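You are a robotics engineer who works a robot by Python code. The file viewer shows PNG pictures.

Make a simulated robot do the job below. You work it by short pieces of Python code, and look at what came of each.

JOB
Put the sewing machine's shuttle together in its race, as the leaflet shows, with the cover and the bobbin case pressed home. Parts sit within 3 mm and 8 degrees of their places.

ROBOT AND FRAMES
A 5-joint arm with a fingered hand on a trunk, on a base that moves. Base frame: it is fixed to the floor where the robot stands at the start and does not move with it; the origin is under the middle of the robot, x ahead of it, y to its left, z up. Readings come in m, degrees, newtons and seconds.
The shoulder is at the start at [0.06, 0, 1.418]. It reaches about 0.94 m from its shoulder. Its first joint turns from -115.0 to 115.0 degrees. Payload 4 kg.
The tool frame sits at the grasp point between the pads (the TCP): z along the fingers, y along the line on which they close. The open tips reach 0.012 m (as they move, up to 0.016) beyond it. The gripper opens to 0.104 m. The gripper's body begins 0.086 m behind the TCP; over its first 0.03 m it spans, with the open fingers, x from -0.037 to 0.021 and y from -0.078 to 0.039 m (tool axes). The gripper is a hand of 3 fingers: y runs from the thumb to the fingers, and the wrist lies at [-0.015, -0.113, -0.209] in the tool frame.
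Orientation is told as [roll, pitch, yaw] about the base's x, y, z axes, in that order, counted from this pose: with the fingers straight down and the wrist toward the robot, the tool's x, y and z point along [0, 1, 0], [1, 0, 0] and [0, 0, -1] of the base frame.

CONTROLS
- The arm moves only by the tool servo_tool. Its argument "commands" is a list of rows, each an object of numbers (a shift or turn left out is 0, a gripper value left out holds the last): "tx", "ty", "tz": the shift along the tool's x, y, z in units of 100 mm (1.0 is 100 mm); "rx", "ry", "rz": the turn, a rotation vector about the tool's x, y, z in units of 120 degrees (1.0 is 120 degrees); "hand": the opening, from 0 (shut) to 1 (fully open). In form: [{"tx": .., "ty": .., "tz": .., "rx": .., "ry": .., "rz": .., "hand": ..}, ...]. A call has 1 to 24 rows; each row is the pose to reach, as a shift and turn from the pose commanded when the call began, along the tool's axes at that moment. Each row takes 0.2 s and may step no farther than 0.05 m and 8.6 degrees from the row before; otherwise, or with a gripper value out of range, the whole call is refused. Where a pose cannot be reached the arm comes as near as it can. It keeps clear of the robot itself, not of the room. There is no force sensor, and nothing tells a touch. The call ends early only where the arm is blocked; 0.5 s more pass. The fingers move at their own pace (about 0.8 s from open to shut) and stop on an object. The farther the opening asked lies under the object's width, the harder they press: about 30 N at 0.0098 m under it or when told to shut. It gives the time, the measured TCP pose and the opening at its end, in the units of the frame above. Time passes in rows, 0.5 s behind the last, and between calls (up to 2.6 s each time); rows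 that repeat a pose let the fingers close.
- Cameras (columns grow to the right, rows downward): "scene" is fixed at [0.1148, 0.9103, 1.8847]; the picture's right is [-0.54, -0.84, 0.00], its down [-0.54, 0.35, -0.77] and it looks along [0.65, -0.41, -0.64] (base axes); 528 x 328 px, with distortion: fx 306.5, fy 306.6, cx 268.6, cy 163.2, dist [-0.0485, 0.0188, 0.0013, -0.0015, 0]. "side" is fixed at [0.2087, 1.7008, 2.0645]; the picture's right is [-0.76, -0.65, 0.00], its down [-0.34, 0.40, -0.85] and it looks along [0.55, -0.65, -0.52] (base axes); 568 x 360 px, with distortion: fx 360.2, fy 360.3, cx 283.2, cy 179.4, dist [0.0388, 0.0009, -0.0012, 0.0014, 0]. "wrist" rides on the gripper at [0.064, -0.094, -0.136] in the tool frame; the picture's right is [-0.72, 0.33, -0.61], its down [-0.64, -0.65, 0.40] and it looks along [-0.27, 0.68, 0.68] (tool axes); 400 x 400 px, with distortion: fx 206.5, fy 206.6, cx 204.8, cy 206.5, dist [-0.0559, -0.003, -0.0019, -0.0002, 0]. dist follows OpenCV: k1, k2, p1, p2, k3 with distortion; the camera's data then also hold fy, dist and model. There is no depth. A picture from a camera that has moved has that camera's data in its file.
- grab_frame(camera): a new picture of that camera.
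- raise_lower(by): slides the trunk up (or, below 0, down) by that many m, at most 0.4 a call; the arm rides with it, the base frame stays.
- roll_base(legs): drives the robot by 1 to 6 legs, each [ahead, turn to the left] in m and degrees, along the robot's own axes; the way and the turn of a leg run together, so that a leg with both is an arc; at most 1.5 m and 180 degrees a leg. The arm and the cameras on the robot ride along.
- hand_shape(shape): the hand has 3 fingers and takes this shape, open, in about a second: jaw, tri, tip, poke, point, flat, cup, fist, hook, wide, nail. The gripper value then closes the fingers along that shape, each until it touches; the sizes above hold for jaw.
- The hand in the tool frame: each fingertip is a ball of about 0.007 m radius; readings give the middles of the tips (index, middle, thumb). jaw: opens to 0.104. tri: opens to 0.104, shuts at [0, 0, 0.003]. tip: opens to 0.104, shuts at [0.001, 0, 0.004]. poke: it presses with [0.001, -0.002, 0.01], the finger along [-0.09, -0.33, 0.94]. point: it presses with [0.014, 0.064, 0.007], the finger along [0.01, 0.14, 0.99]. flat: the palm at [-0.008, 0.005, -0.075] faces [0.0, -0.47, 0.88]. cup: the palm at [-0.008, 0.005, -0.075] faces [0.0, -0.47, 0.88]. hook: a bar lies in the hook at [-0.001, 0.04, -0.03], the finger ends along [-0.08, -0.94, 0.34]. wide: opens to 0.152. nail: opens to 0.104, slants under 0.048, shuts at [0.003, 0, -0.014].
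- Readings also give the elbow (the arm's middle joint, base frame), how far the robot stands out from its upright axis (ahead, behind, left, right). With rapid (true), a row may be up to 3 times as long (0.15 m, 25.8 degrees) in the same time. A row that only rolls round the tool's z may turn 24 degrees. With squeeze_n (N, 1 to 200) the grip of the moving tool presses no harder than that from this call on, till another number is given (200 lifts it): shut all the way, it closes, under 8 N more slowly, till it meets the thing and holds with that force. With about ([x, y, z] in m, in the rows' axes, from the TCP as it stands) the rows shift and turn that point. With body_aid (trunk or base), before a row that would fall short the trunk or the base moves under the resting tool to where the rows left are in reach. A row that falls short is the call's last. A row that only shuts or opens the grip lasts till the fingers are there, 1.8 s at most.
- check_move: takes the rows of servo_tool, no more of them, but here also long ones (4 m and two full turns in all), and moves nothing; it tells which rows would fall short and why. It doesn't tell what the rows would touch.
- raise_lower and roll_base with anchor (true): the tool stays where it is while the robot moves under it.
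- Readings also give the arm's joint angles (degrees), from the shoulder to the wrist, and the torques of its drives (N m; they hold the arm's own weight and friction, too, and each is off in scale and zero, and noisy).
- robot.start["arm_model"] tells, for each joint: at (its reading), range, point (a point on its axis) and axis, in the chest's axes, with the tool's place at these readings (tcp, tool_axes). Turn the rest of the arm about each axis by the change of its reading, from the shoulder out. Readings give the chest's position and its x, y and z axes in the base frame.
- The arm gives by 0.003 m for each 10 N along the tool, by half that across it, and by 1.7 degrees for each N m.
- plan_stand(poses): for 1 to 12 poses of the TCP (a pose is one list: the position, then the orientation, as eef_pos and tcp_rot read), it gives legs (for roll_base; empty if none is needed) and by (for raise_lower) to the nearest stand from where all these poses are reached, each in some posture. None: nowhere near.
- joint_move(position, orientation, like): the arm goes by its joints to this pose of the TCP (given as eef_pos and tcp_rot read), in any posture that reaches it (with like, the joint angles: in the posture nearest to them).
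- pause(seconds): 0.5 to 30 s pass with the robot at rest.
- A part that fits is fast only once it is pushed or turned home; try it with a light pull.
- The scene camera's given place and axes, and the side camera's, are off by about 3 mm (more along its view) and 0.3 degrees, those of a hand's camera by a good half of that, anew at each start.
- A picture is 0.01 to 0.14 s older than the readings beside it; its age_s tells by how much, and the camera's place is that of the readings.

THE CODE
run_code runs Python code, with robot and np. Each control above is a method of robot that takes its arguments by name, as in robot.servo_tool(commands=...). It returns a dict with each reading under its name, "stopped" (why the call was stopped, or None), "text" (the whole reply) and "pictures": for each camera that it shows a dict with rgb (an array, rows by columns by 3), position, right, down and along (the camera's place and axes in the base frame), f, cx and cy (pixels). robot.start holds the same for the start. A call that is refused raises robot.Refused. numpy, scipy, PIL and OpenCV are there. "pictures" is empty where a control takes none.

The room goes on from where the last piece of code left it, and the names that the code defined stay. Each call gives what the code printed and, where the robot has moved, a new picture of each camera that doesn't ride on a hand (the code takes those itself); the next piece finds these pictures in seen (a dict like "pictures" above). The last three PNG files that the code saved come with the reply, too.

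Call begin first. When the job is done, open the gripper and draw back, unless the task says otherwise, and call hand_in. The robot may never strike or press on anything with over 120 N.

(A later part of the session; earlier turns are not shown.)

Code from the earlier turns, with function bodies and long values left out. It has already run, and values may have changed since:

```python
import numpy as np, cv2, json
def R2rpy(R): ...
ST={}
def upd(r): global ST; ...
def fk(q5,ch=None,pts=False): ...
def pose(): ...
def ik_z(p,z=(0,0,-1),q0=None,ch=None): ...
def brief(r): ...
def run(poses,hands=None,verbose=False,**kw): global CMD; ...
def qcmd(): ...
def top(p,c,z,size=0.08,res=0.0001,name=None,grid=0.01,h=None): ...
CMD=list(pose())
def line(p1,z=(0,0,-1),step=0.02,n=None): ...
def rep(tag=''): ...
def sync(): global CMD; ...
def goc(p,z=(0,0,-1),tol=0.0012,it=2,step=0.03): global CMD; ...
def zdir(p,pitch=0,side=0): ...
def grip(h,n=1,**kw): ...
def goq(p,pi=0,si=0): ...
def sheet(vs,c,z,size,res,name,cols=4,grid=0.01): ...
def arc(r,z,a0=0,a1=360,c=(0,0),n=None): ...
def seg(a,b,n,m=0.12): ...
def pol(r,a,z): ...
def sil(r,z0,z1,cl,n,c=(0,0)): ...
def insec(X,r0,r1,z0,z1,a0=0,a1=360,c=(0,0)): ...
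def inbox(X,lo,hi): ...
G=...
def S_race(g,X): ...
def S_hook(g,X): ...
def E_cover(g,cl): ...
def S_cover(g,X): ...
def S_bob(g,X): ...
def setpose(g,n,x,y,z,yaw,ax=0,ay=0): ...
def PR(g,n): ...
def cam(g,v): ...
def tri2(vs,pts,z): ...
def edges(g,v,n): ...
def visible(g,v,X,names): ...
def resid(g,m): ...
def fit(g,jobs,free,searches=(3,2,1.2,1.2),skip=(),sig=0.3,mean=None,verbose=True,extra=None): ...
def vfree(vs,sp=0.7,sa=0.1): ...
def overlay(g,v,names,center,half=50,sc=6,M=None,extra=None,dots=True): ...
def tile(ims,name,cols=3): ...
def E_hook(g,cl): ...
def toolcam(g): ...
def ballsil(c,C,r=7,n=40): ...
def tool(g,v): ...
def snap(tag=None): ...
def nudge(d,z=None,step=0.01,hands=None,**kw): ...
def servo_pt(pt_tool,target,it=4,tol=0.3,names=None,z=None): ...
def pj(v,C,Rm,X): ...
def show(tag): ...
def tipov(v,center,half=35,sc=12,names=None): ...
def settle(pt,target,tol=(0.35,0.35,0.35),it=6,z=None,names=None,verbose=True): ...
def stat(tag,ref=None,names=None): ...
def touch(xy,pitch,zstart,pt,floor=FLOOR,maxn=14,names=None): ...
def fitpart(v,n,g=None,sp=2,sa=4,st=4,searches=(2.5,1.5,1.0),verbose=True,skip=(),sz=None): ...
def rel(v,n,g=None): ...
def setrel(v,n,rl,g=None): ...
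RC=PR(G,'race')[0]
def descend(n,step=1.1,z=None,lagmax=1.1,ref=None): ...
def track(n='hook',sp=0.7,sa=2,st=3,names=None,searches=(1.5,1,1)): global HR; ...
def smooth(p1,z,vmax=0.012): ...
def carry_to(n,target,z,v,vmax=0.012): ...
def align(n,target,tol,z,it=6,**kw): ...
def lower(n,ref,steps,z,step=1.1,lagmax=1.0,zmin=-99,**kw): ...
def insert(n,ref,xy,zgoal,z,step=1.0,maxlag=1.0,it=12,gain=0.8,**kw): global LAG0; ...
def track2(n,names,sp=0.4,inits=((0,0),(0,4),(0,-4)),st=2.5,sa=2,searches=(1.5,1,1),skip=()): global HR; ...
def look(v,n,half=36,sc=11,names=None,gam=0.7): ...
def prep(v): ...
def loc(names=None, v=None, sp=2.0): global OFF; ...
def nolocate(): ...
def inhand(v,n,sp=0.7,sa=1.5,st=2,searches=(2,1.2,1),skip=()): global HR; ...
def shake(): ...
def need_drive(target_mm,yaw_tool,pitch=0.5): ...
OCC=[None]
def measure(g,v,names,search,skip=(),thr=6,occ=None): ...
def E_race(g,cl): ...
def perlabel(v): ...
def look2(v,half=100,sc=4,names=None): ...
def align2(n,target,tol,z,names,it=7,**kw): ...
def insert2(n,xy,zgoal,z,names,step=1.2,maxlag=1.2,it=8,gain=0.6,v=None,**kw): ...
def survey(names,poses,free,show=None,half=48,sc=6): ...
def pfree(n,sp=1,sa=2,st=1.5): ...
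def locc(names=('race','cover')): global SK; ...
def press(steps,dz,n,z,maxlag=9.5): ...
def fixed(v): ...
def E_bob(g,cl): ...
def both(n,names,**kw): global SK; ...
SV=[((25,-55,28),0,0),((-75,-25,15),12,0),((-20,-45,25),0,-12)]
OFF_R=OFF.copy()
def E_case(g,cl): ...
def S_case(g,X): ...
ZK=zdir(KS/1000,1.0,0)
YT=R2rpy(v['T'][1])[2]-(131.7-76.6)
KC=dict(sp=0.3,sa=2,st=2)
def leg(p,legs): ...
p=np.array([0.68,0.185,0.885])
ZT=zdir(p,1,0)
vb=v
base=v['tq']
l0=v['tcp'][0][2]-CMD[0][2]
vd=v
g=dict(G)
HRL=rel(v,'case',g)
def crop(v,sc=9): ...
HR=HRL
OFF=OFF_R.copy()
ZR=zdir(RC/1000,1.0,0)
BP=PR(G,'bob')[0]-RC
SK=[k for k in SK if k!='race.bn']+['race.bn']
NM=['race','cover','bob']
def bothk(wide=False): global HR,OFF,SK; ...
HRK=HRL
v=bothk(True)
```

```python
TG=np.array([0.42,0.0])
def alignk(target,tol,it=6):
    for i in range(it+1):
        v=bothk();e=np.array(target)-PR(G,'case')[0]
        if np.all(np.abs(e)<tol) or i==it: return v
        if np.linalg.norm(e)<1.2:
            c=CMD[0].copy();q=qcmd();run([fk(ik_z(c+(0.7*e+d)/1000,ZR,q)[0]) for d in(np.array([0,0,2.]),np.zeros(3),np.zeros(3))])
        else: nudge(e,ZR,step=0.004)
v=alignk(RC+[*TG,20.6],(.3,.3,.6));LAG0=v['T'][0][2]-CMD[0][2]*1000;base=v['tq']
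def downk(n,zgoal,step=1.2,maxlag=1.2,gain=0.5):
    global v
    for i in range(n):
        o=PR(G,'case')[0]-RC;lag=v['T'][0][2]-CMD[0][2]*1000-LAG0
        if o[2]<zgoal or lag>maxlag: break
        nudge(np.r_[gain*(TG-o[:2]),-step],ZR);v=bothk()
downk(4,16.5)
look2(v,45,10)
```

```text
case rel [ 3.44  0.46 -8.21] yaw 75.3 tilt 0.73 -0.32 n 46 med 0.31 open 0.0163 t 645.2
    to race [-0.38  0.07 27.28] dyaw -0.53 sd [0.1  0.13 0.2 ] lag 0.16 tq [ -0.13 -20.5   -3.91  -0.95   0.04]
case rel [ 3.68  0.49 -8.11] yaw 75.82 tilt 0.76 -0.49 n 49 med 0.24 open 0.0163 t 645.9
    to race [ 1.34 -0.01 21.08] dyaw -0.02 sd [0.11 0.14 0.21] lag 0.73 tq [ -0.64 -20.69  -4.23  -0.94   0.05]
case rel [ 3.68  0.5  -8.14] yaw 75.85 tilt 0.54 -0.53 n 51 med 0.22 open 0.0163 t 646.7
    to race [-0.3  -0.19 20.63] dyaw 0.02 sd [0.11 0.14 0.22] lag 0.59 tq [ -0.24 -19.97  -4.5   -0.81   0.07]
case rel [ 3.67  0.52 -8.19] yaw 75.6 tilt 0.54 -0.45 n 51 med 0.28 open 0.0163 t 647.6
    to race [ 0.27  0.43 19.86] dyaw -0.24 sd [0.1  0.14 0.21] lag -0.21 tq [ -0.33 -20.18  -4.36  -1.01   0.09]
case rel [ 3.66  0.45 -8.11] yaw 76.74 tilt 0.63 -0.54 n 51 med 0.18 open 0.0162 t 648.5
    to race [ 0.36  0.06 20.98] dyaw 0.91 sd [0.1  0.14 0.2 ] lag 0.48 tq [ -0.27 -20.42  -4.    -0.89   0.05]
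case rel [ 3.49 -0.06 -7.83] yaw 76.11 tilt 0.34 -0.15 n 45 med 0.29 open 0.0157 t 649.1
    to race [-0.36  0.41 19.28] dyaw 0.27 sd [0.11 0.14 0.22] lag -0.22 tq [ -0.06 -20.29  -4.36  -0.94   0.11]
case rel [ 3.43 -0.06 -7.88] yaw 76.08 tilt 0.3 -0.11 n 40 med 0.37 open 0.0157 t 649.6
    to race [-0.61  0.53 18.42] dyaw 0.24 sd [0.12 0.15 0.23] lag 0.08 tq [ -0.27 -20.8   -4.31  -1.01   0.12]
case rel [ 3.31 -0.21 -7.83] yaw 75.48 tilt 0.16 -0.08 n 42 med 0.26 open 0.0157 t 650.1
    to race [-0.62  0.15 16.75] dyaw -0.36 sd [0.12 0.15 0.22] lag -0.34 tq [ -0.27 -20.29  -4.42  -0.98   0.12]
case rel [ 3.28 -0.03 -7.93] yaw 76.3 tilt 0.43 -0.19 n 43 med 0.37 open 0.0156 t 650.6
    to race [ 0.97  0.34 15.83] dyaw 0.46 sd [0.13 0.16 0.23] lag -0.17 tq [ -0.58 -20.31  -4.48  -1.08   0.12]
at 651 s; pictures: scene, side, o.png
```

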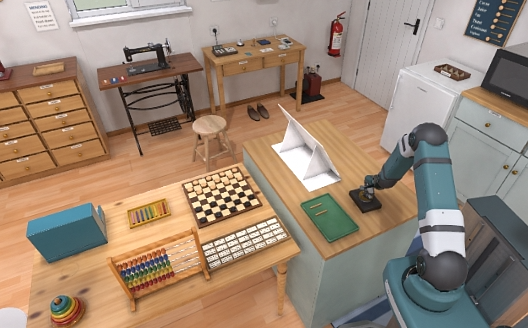

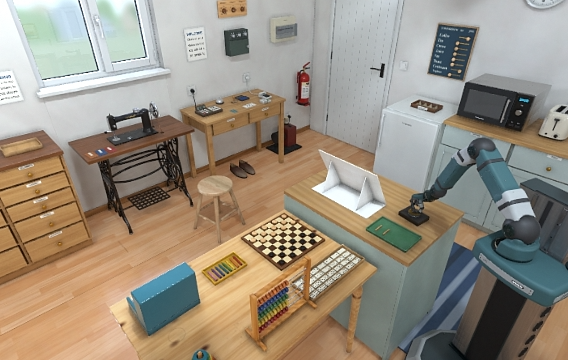

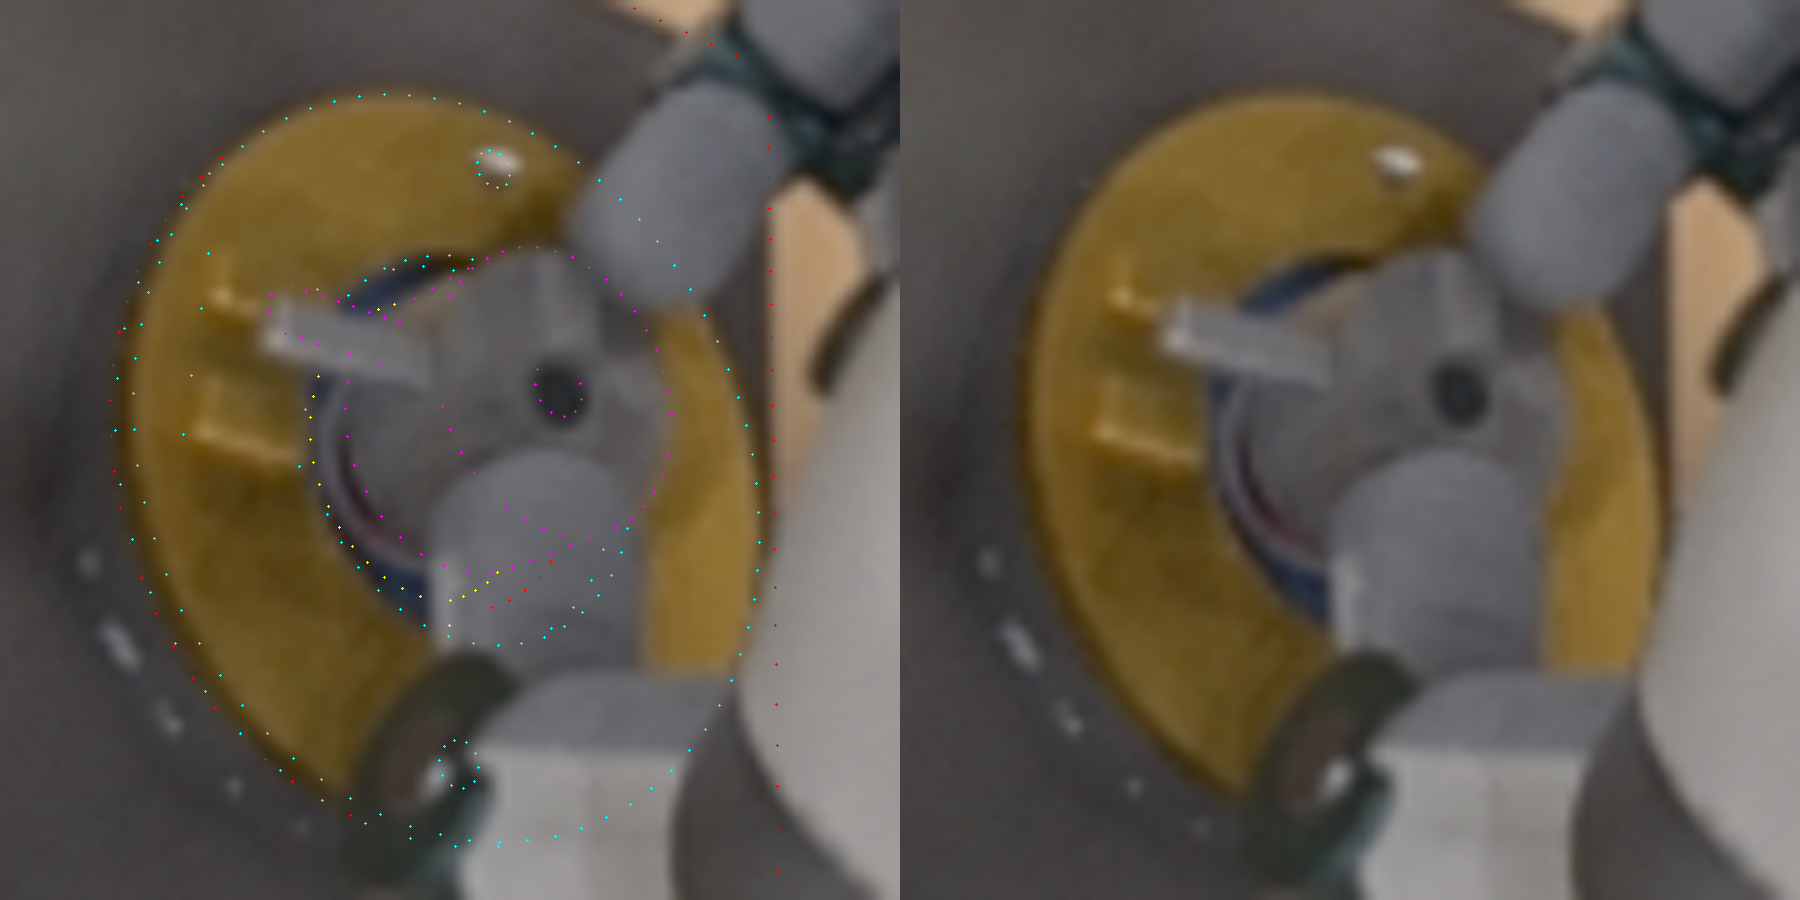

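```python
downk(3,13.0,step=1.1,gain=0.4)
ims=[top(fixed(v),(RC[0]/1000+0.004,RC[1]/1000+0.014),z/1000,0.044,0.00005,grid=0.005) for z in (RC[2]+7.4,PR(G,'case')[0][2]-1.7)]
tile([np.clip((a/255.)**0.7*290,0,255).astype(np.uint8) for a in ims],'o.png',2)
```

```text
case rel [ 3.31  0.06 -7.96] yaw 76.1 tilt 0.44 -0.19 n 39 med 0.35 open 0.0157 t 651.2
    to race [ 1.08  0.08 14.72] dyaw 0.26 sd [0.12 0.15 0.22] lag -0.21 tq [ -0.35 -20.53  -4.02  -1.     0.04]
case rel [ 3.7   0.4  -8.04] yaw 76.79 tilt 0.61 -0.53 n 48 med 0.26 open 0.0164 t 651.7
    to race [ 1.37  0.17 13.62] dyaw 0.95 sd [0.13 0.16 0.23] lag -0.3 tq [ -0.1  -20.71  -4.26  -1.04   0.11]
case rel [ 3.72  0.42 -8.03] yaw 76.08 tilt 0.43 -0.42 n 41 med 0.3 open 0.0165 t 652.2
    to race [ 0.86 -0.96 13.32] dyaw 0.24 sd [0.13 0.16 0.23] lag 0.52 tq [  0.06 -20.55  -3.94  -0.92   0.12]
at 652 s; pictures: scene, side, o.png
```

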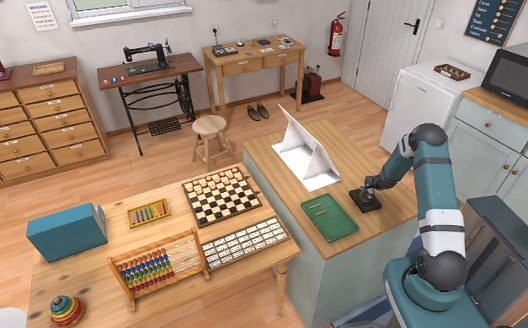

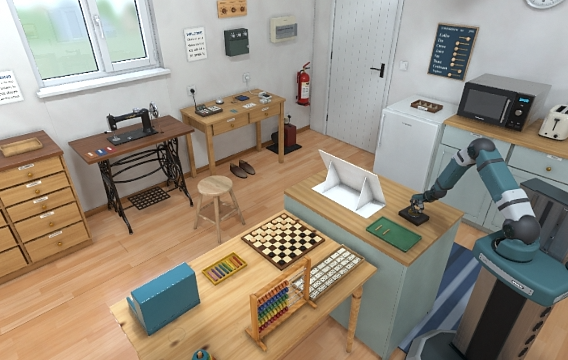

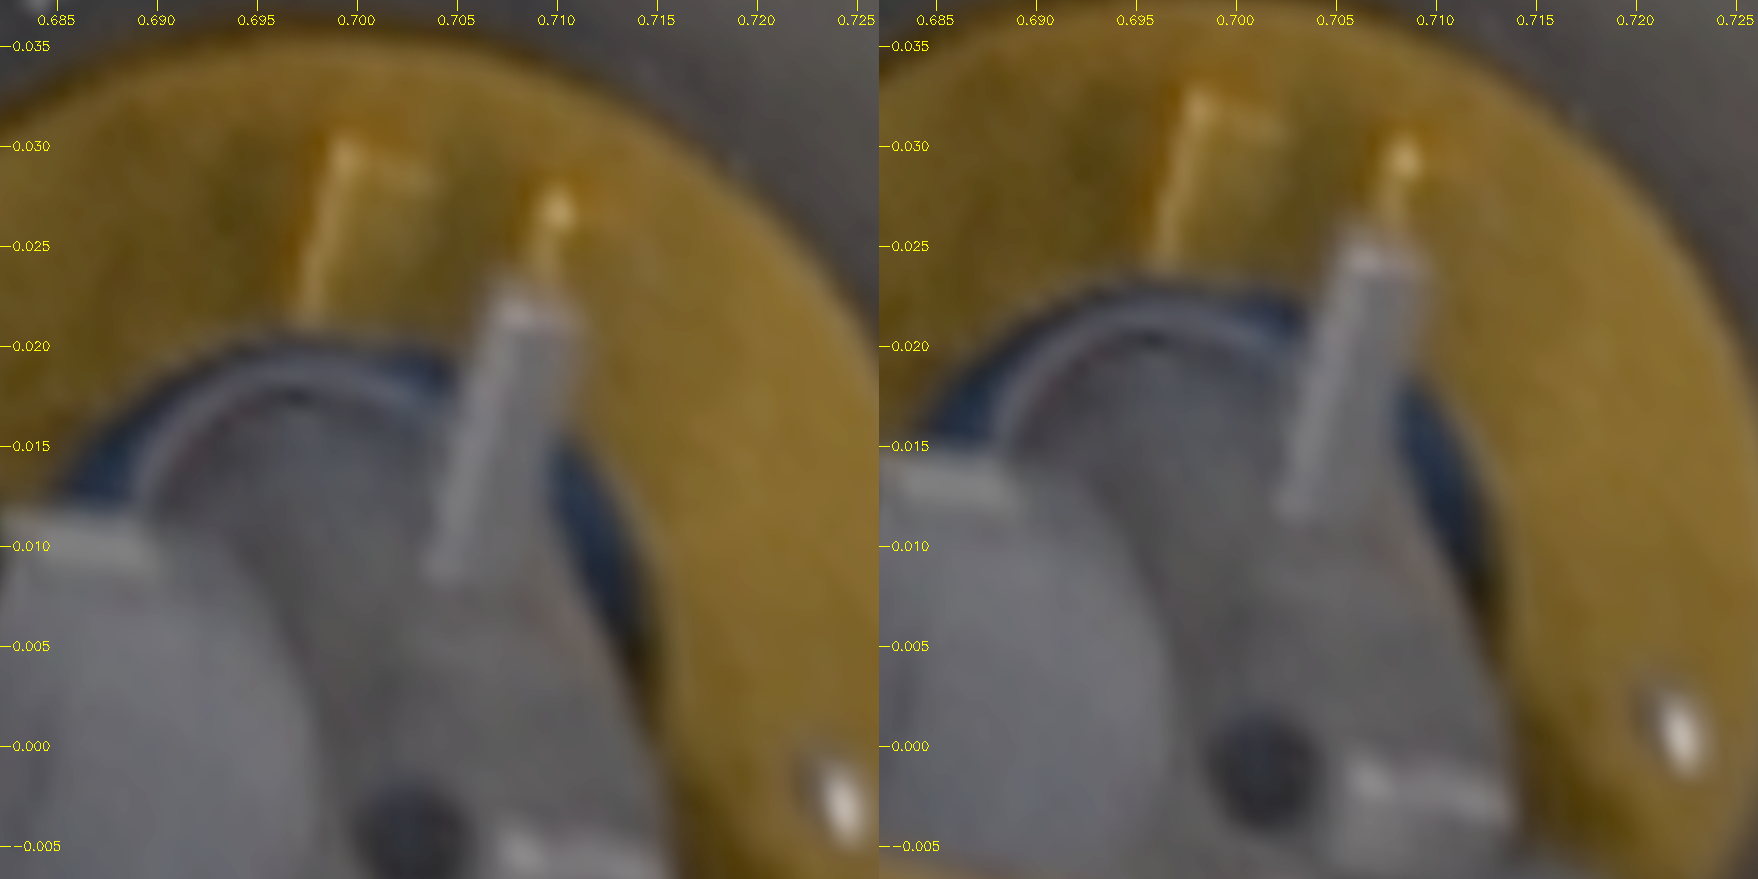

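```python
import inspect
print(pose(), TG, LAG0)
```

```text
(array([ 0.7027, -0.0053,  0.8632]), array([[ 0.5878,  0.8089,  0.0117],
       [ 0.809 , -0.5877, -0.0106],
       [-0.0017,  0.0157, -0.9999]])) [0.42 0.  ] 1.1172657845070262
at 652 s; pictures: none, as the robot has not moved
```

```python
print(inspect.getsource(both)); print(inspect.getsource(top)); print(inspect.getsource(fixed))
v=bothk()
look2(v,half=42,sc=10,names=['race','cover','case'])
from PIL import Image
im=top(fixed(v),(RC[0]+3,RC[1]+14),RC[2]+11.6,36,0.05)
print(type(im))
```

```text
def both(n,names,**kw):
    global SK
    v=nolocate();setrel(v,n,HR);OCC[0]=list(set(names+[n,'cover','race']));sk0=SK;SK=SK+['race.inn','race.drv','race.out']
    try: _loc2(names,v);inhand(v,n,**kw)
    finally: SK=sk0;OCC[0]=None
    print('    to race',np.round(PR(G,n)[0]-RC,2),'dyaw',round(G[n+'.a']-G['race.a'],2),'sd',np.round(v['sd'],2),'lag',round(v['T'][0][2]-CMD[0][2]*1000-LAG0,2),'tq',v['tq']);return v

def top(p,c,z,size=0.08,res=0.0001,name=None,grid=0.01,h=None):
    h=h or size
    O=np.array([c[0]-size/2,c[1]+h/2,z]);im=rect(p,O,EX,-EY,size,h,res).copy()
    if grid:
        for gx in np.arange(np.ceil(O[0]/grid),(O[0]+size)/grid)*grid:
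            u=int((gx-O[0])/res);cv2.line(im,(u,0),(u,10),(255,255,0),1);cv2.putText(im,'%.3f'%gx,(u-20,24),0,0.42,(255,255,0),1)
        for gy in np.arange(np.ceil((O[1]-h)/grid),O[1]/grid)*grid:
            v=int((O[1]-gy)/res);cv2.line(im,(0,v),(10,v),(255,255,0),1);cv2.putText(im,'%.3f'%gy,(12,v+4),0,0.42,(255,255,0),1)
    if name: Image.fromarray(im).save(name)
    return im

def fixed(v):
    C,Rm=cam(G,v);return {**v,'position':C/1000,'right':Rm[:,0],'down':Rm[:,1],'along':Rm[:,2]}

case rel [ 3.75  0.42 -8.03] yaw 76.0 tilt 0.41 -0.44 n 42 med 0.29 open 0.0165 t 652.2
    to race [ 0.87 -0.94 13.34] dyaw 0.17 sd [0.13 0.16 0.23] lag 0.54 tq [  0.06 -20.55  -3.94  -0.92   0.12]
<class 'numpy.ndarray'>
at 652 s; pictures: o.png
```

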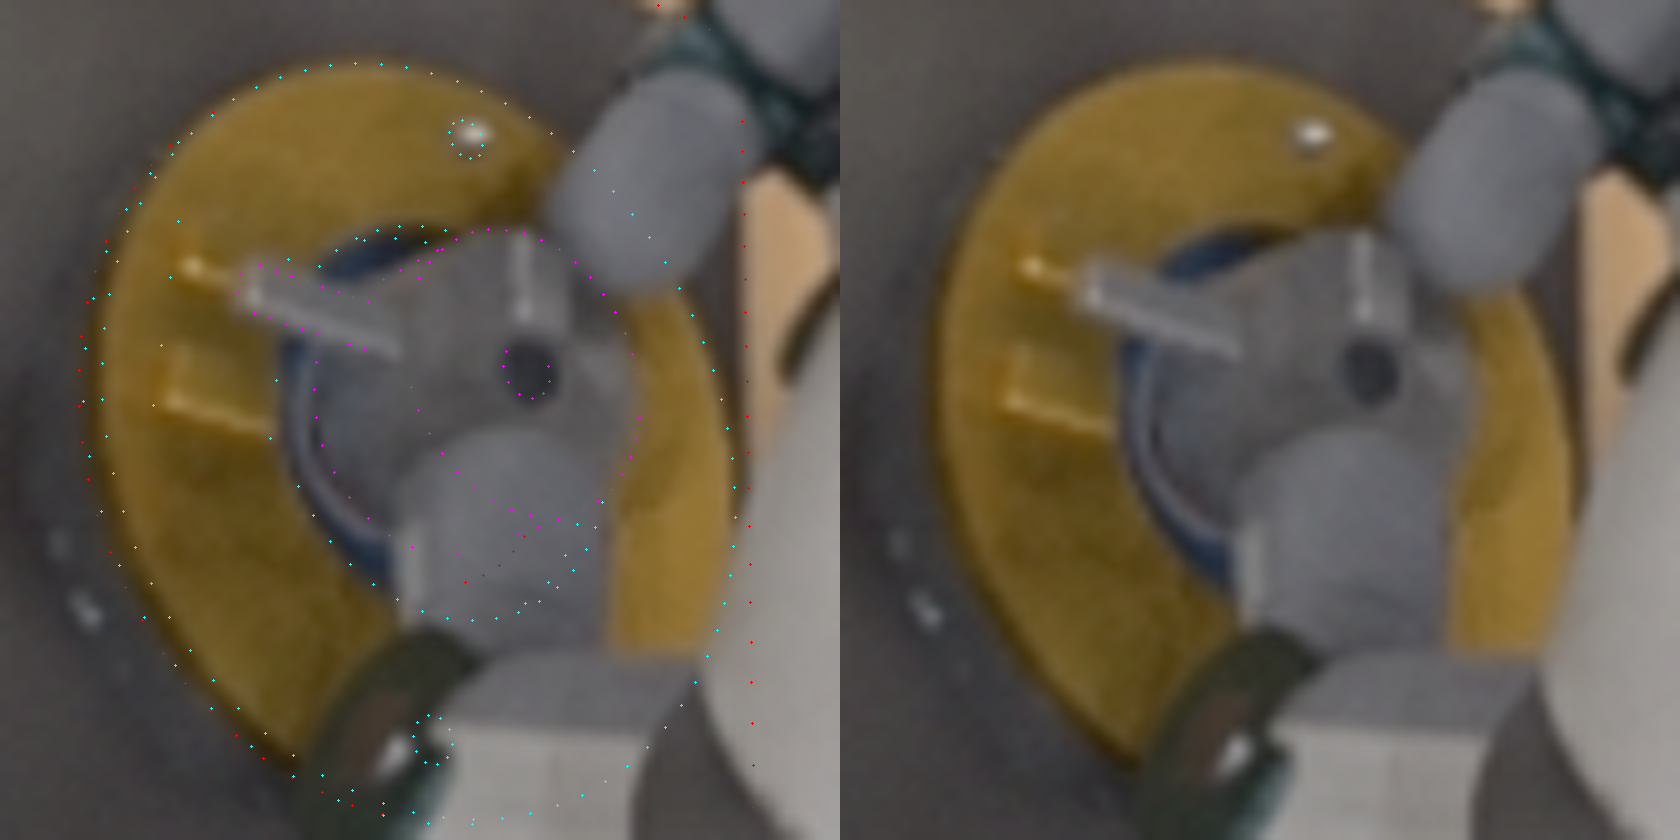

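```python
TG=np.array([0.3,0.0])
nudge([-0.5,0.8,-1.0],ZR);v=bothk()
downk(1,11.6,step=0.9,maxlag=1.3,gain=0.6)
o=PR(G,'case')[0]-RC
ims=[top(fixed(v),((RC[0]+4)/1000,(RC[1]+17)/1000),(RC[2]+z)/1000,0.03,0.00005,grid=0.005) for z in (o[2]-1.7,7.4)]
Image.fromarray(np.hstack([np.clip((i/255.)**0.7*290,0,255).astype(np.uint8) for i in ims])).save('t.png')
look2(v,half=42,sc=10,names=['race','cover','case'])
```

```text
case rel [ 3.69  0.47 -8.06] yaw 75.92 tilt 0.62 -0.16 n 45 med 0.28 open 0.0165 t 652.7
    to race [-0.05 -0.32 11.33] dyaw 0.08 sd [0.13 0.16 0.23] lag -0.51 tq [ -0.2  -20.5   -4.12  -0.96   0.08]
at 653 s; pictures: scene, side, t.png, o.png
```

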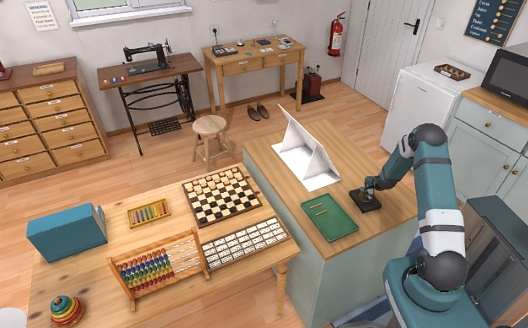

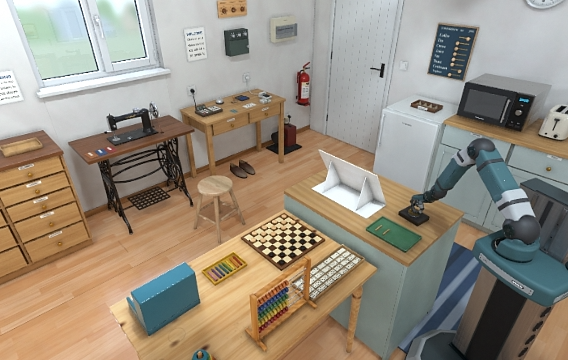

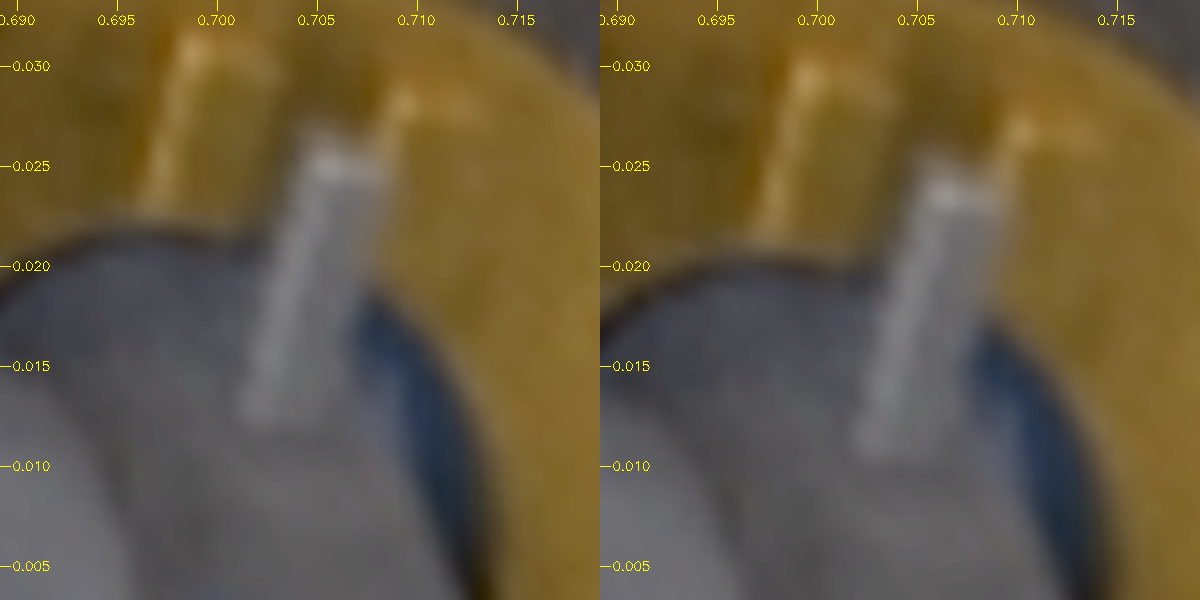

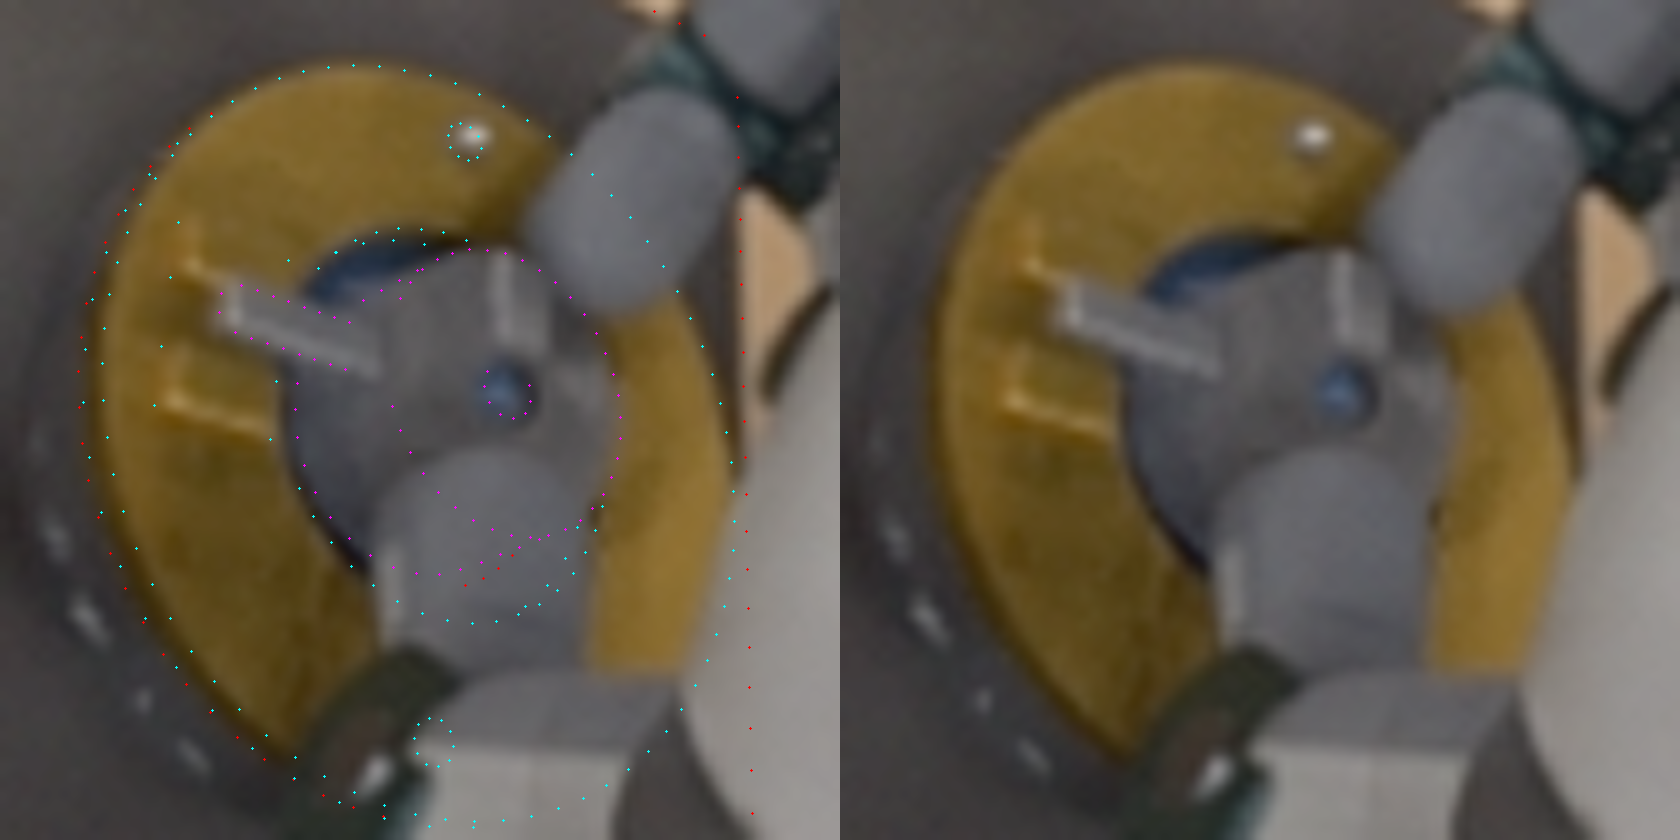

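```python
downk(4,8.6,step=0.9,maxlag=1.2,gain=0.4)
o=PR(G,'case')[0]-RC
ims=[top(fixed(v),((RC[0]+4)/1000,(RC[1]+17)/1000),(RC[2]+z)/1000,0.03,0.00005,grid=0.005) for z in (o[2]-1.7,7.4)]
Image.fromarray(np.hstack([np.clip((i/255.)**0.7*290,0,255).astype(np.uint8) for i in ims])).save('t.png')
look2(v,half=42,sc=10,names=['race','cover','case'])
```

```text
case rel [ 3.8   0.39 -7.91] yaw 75.61 tilt 0.43 -0.13 n 36 med 0.16 open 0.0165 t 653.3
    to race [-0.2  -0.09 10.39] dyaw -0.23 sd [0.14 0.17 0.24] lag -0.4 tq [ -0.54 -20.7   -4.19  -1.04   0.1 ]
case rel [ 3.75  0.45 -7.96] yaw 75.87 tilt 0.64 -0.18 n 37 med 0.22 open 0.0165 t 653.8
    to race [-0.03 -0.31 10.35] dyaw 0.03 sd [0.14 0.17 0.24] lag 0.42 tq [ -0.2  -20.74  -3.65  -0.87   0.1 ]
case rel [ 3.71  0.46 -8.01] yaw 76.27 tilt 0.6 -0.3 n 41 med 0.14 open 0.0165 t 654.3
    to race [0.49 0.46 9.26] dyaw 0.43 sd [0.13 0.17 0.22] lag 0.17 tq [ -0.58 -20.94  -3.88  -1.1    0.07]
case rel [ 3.7   0.64 -8.24] yaw 75.96 tilt 0.13 -0.2 n 36 med 0.15 open 0.0166 t 654.8
    to race [0.43 0.51 9.16] dyaw 0.12 sd [0.14 0.18 0.23] lag 0.74 tq [ -0.58 -20.15  -3.58  -0.83   0.06]
at 655 s; pictures: scene, side, t.png, o.png
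```

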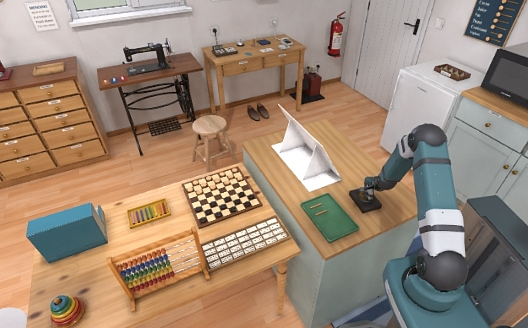

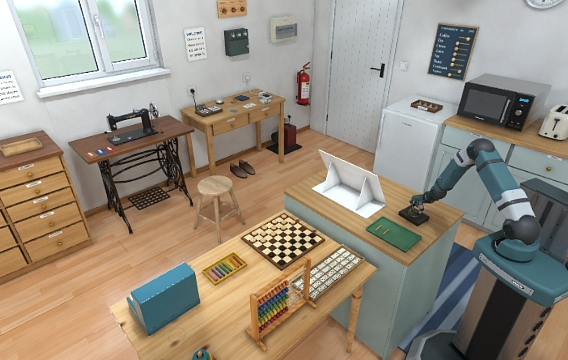

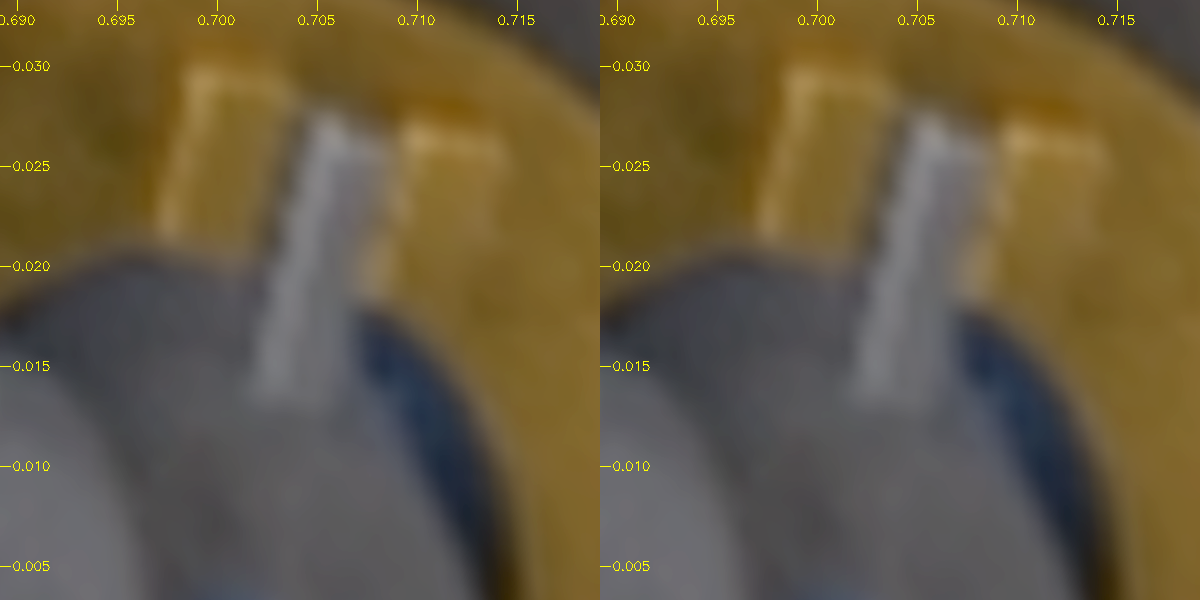

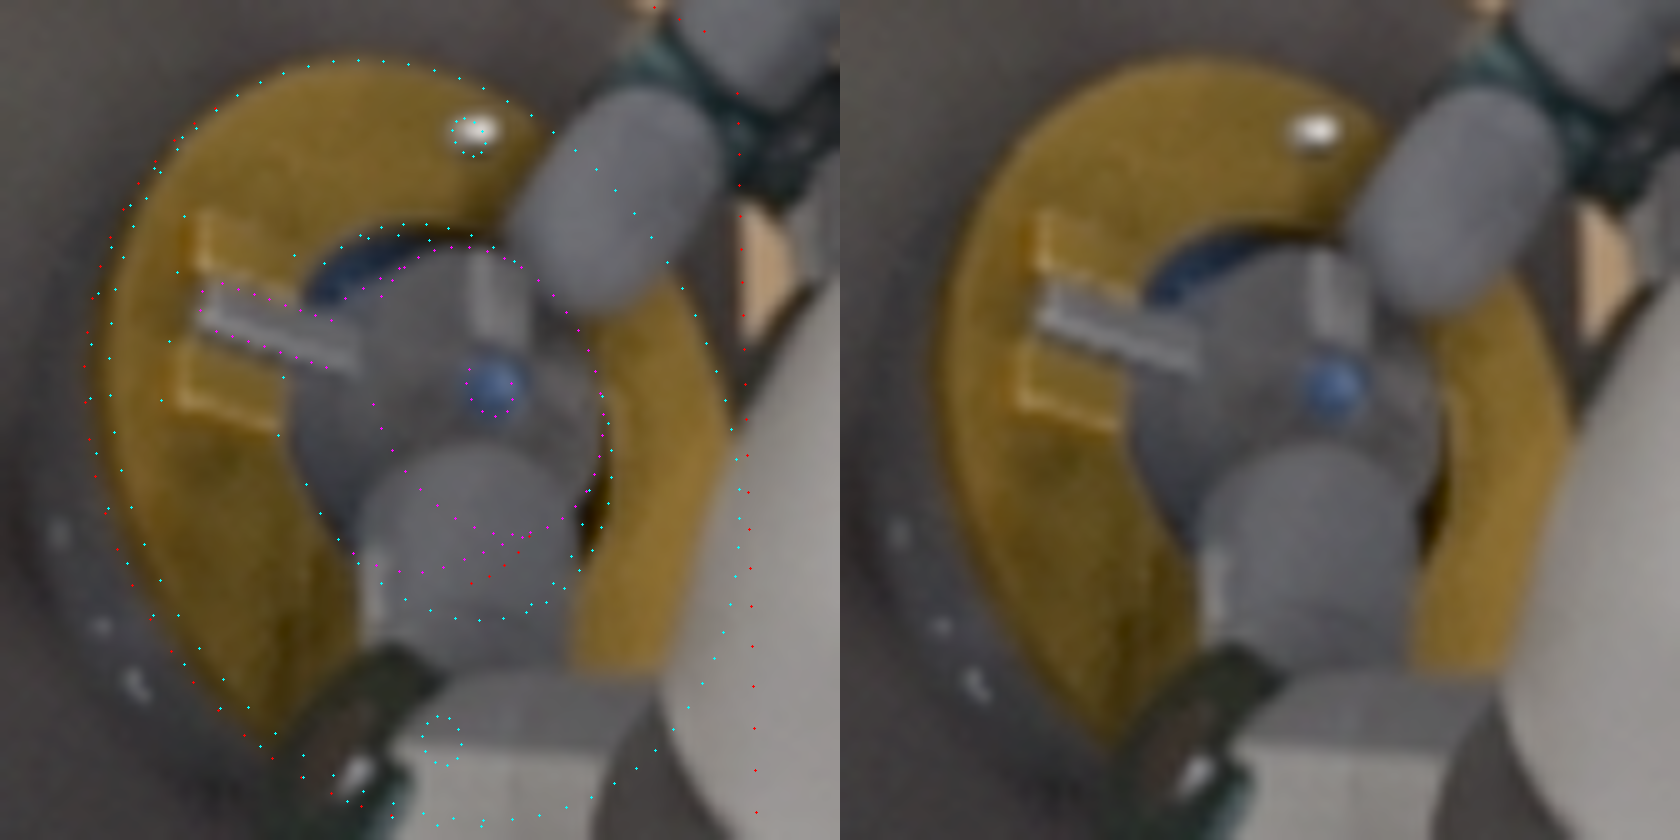

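```python
downk(3,7.9,step=0.8,maxlag=1.5,gain=0.3)
look2(v,half=42,sc=10,names=['race','cover','case'])
```

```text
case rel [ 3.45  0.74 -8.38] yaw 76.7 tilt 0.17 -0.21 n 36 med 0.12 open 0.0164 t 655.3
    to race [-0.39  0.2   9.37] dyaw 0.86 sd [0.14 0.18 0.23] lag 1.61 tq [ -0.45 -17.85  -3.49  -0.63   0.  ]
at 655 s; pictures: scene, side, o.png
```

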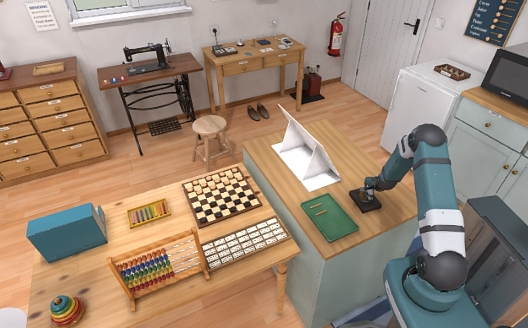

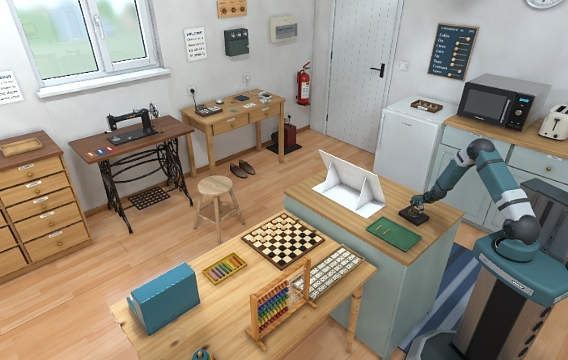

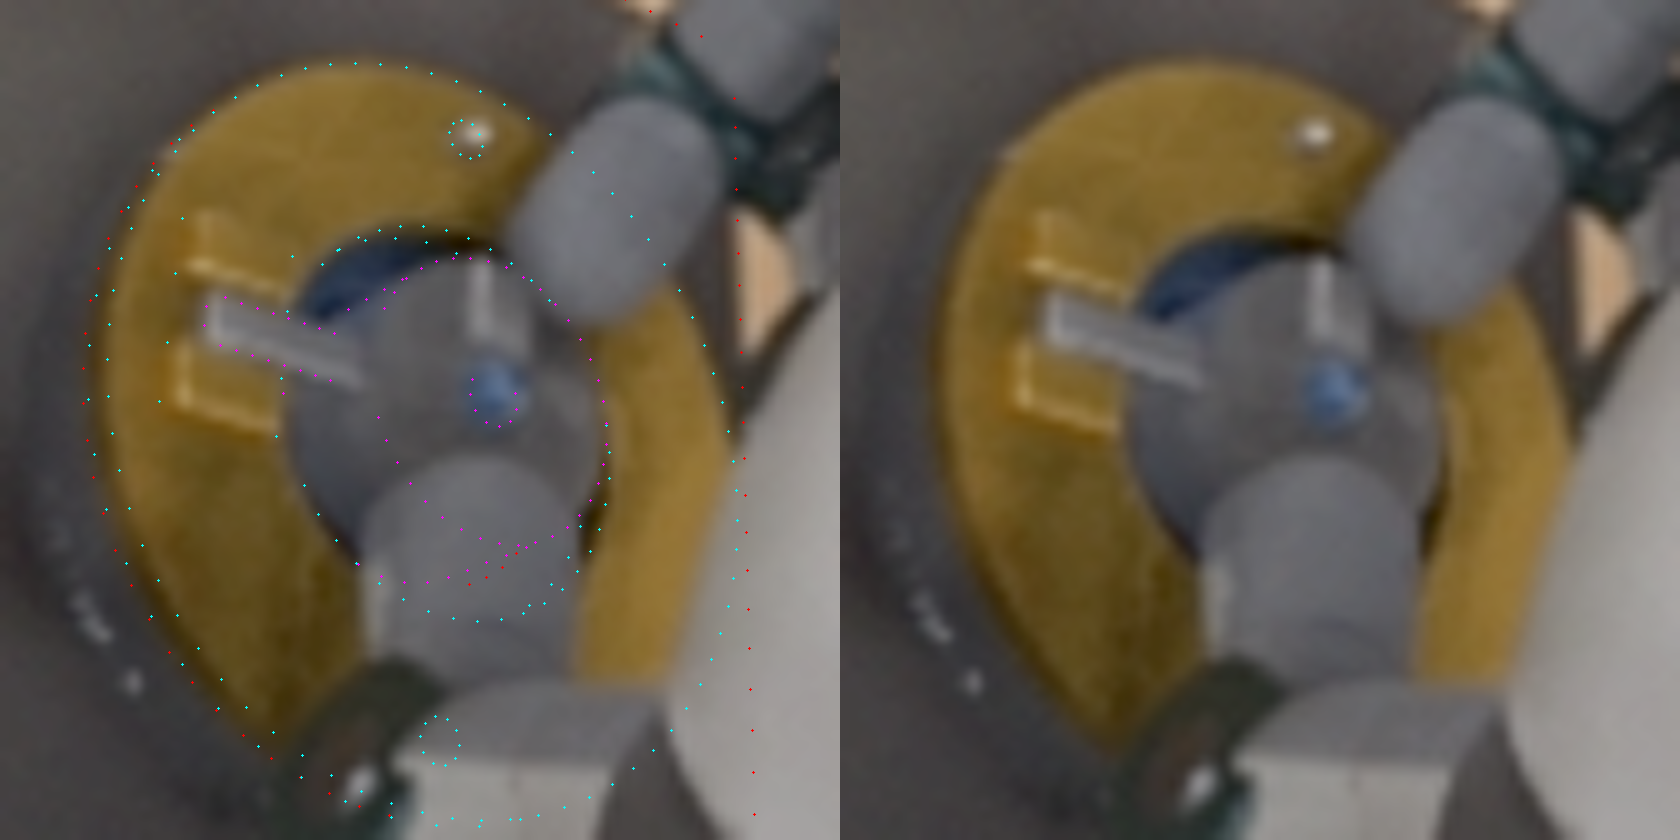

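```python
nudge([0.3,0,0.8],ZR)
grip(0.22,3);v=locc(('race','cover'));print(ST['opening'],v['tq'])
nudge([0,0,6],ZR,step=0.003);nudge([0,0,16],ZR,step=0.006)
v=locc(('race','cover'))
OCC[0]=['race','cover','case']
fit(G,[(v,['case'])],{'case.x':1,'case.y':1,'case.z':1,'case.a':3},searches=(1.5,1,1),skip=SK);OCC[0]=None
print(np.round(PR(G,'case')[0]-RC,2),G['case.a']-G['race.a'])
look2(v,half=42,sc=10,names=['race','cover','case'])
```

```text
0.0233 [ -0.21 -20.78  -3.9   -0.93   0.06]
n 57 med|r| 0.185
case.x=699.68±0.23, case.y=1.44±0.42, case.z=866.73±0.64, case.a=75.98±0.37
[-0.44  0.14  8.91] 0.1453720854981242
at 659 s; pictures: scene, side, o.png
```

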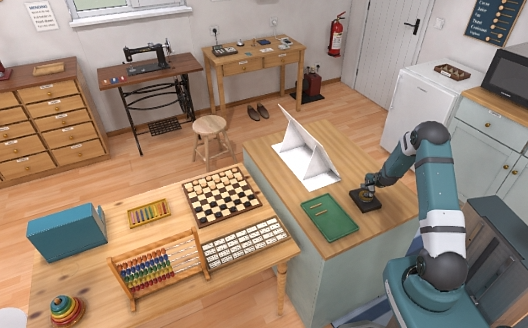

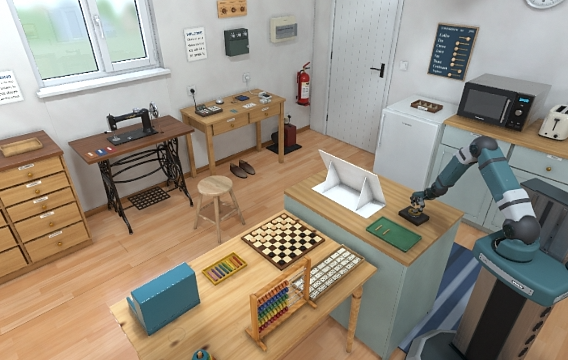

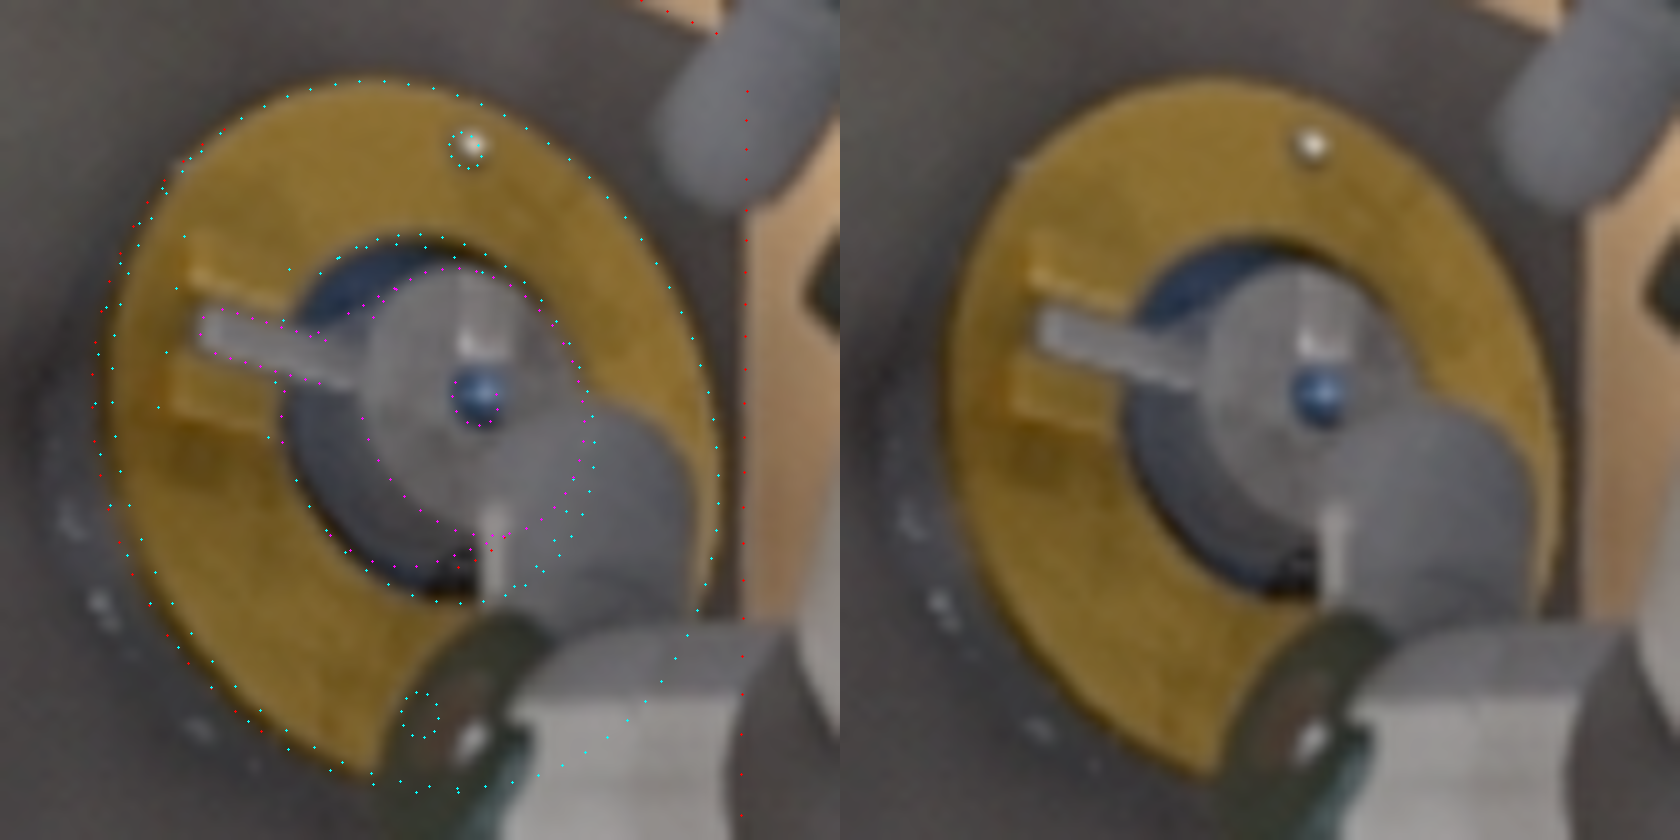

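```python
print(SV)
for d,pi,si in SV+[((25,-30,30),0,0),((-60,-10,22),12,0),((-20,-30,28),0,-12),((10,-20,30),-8,10)]:
    p=(RC+d)/1000;q,e=ik_z(p,zdir(p,pi,si));print(d,pi,si,np.round(q,1),round(e,5))
print(ST.keys())
print({k:round(float(x),2) for k,x in G.items() if k.startswith('case.')})
```

```text
[((25, -55, 28), 0, 0), ((-75, -25, 15), 12, 0), ((-20, -45, 25), 0, -12)]
(25, -55, 28) 0 0 [105.1  52.   96.1  -5.1   0. ] 0.0
(-75, -25, 15) 12 0 [109.4  47.7 122.7 -39.5   0.6] 0.0
(-20, -45, 25) 0 -12 [105.8  48.5 103.8  -7.6 -20.2] 0.0
(25, -30, 30) 0 0 [103.3  50.2  99.7  -6.9   0. ] 0.0
(-60, -10, 22) 12 0 [107.1  46.6 122.9 -38.5   0.6] 0.0
(-20, -30, 28) 0 -12 [104.7  47.2 106.   -8.5 -20.2] 0.0
(10, -20, 30) -8 10 [104.3  49.7  97.3   5.5  16. ] 0.0
dict_keys(['stopped', 'text', 'time', 'eef_pos', 'tcp_rot', 'opening', 'shape', 'fingertips', 'joint angles', 'joint torques', 'elbow', "joints allow a turn about the tool's z of", 'trunk travel left (down, up)', 'robot x, y, heading', 'stands out', 'chest position', 'chest axes', 'pictures'])
{'case.x': 699.68, 'case.y': 1.44, 'case.z': 866.73, 'case.a': 75.98, 'case.tx': 0.17, 'case.ty': -0.21}
at 659 s; pictures: none, as the robot has not moved
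```

```python
nudge([0,0,8],ZR)
SV2=[((25,-50,30),0,0),((-65,-20,24),12,0),((-20,-45,28),0,-12)]
fr=pfree('case');fr.update({'cover.z':1,'cover.x':0.5,'cover.y':0.5})
vs=survey(['race','cover','case'],SV2,fr,half=44,sc=7)
```

```text
n 721 med|r| 0.094
case.x=700.38±0.13, case.y=0.53±0.17, case.z=866.20±0.20, case.a=76.12±0.20, case.tx=0.31±0.30, case.ty=0.59±0.38, cover.z=861.05±0.19, cover.x=700.32±0.13, cover.y=0.64±0.16
cover to race [ 0.2  -0.66  3.23] dyaw 0.46 tilt 0 0
case to race [ 0.26 -0.77  8.38] dyaw 0.29 tilt 0.31 0.59
at 665 s; pictures: scene, side, o.png
```

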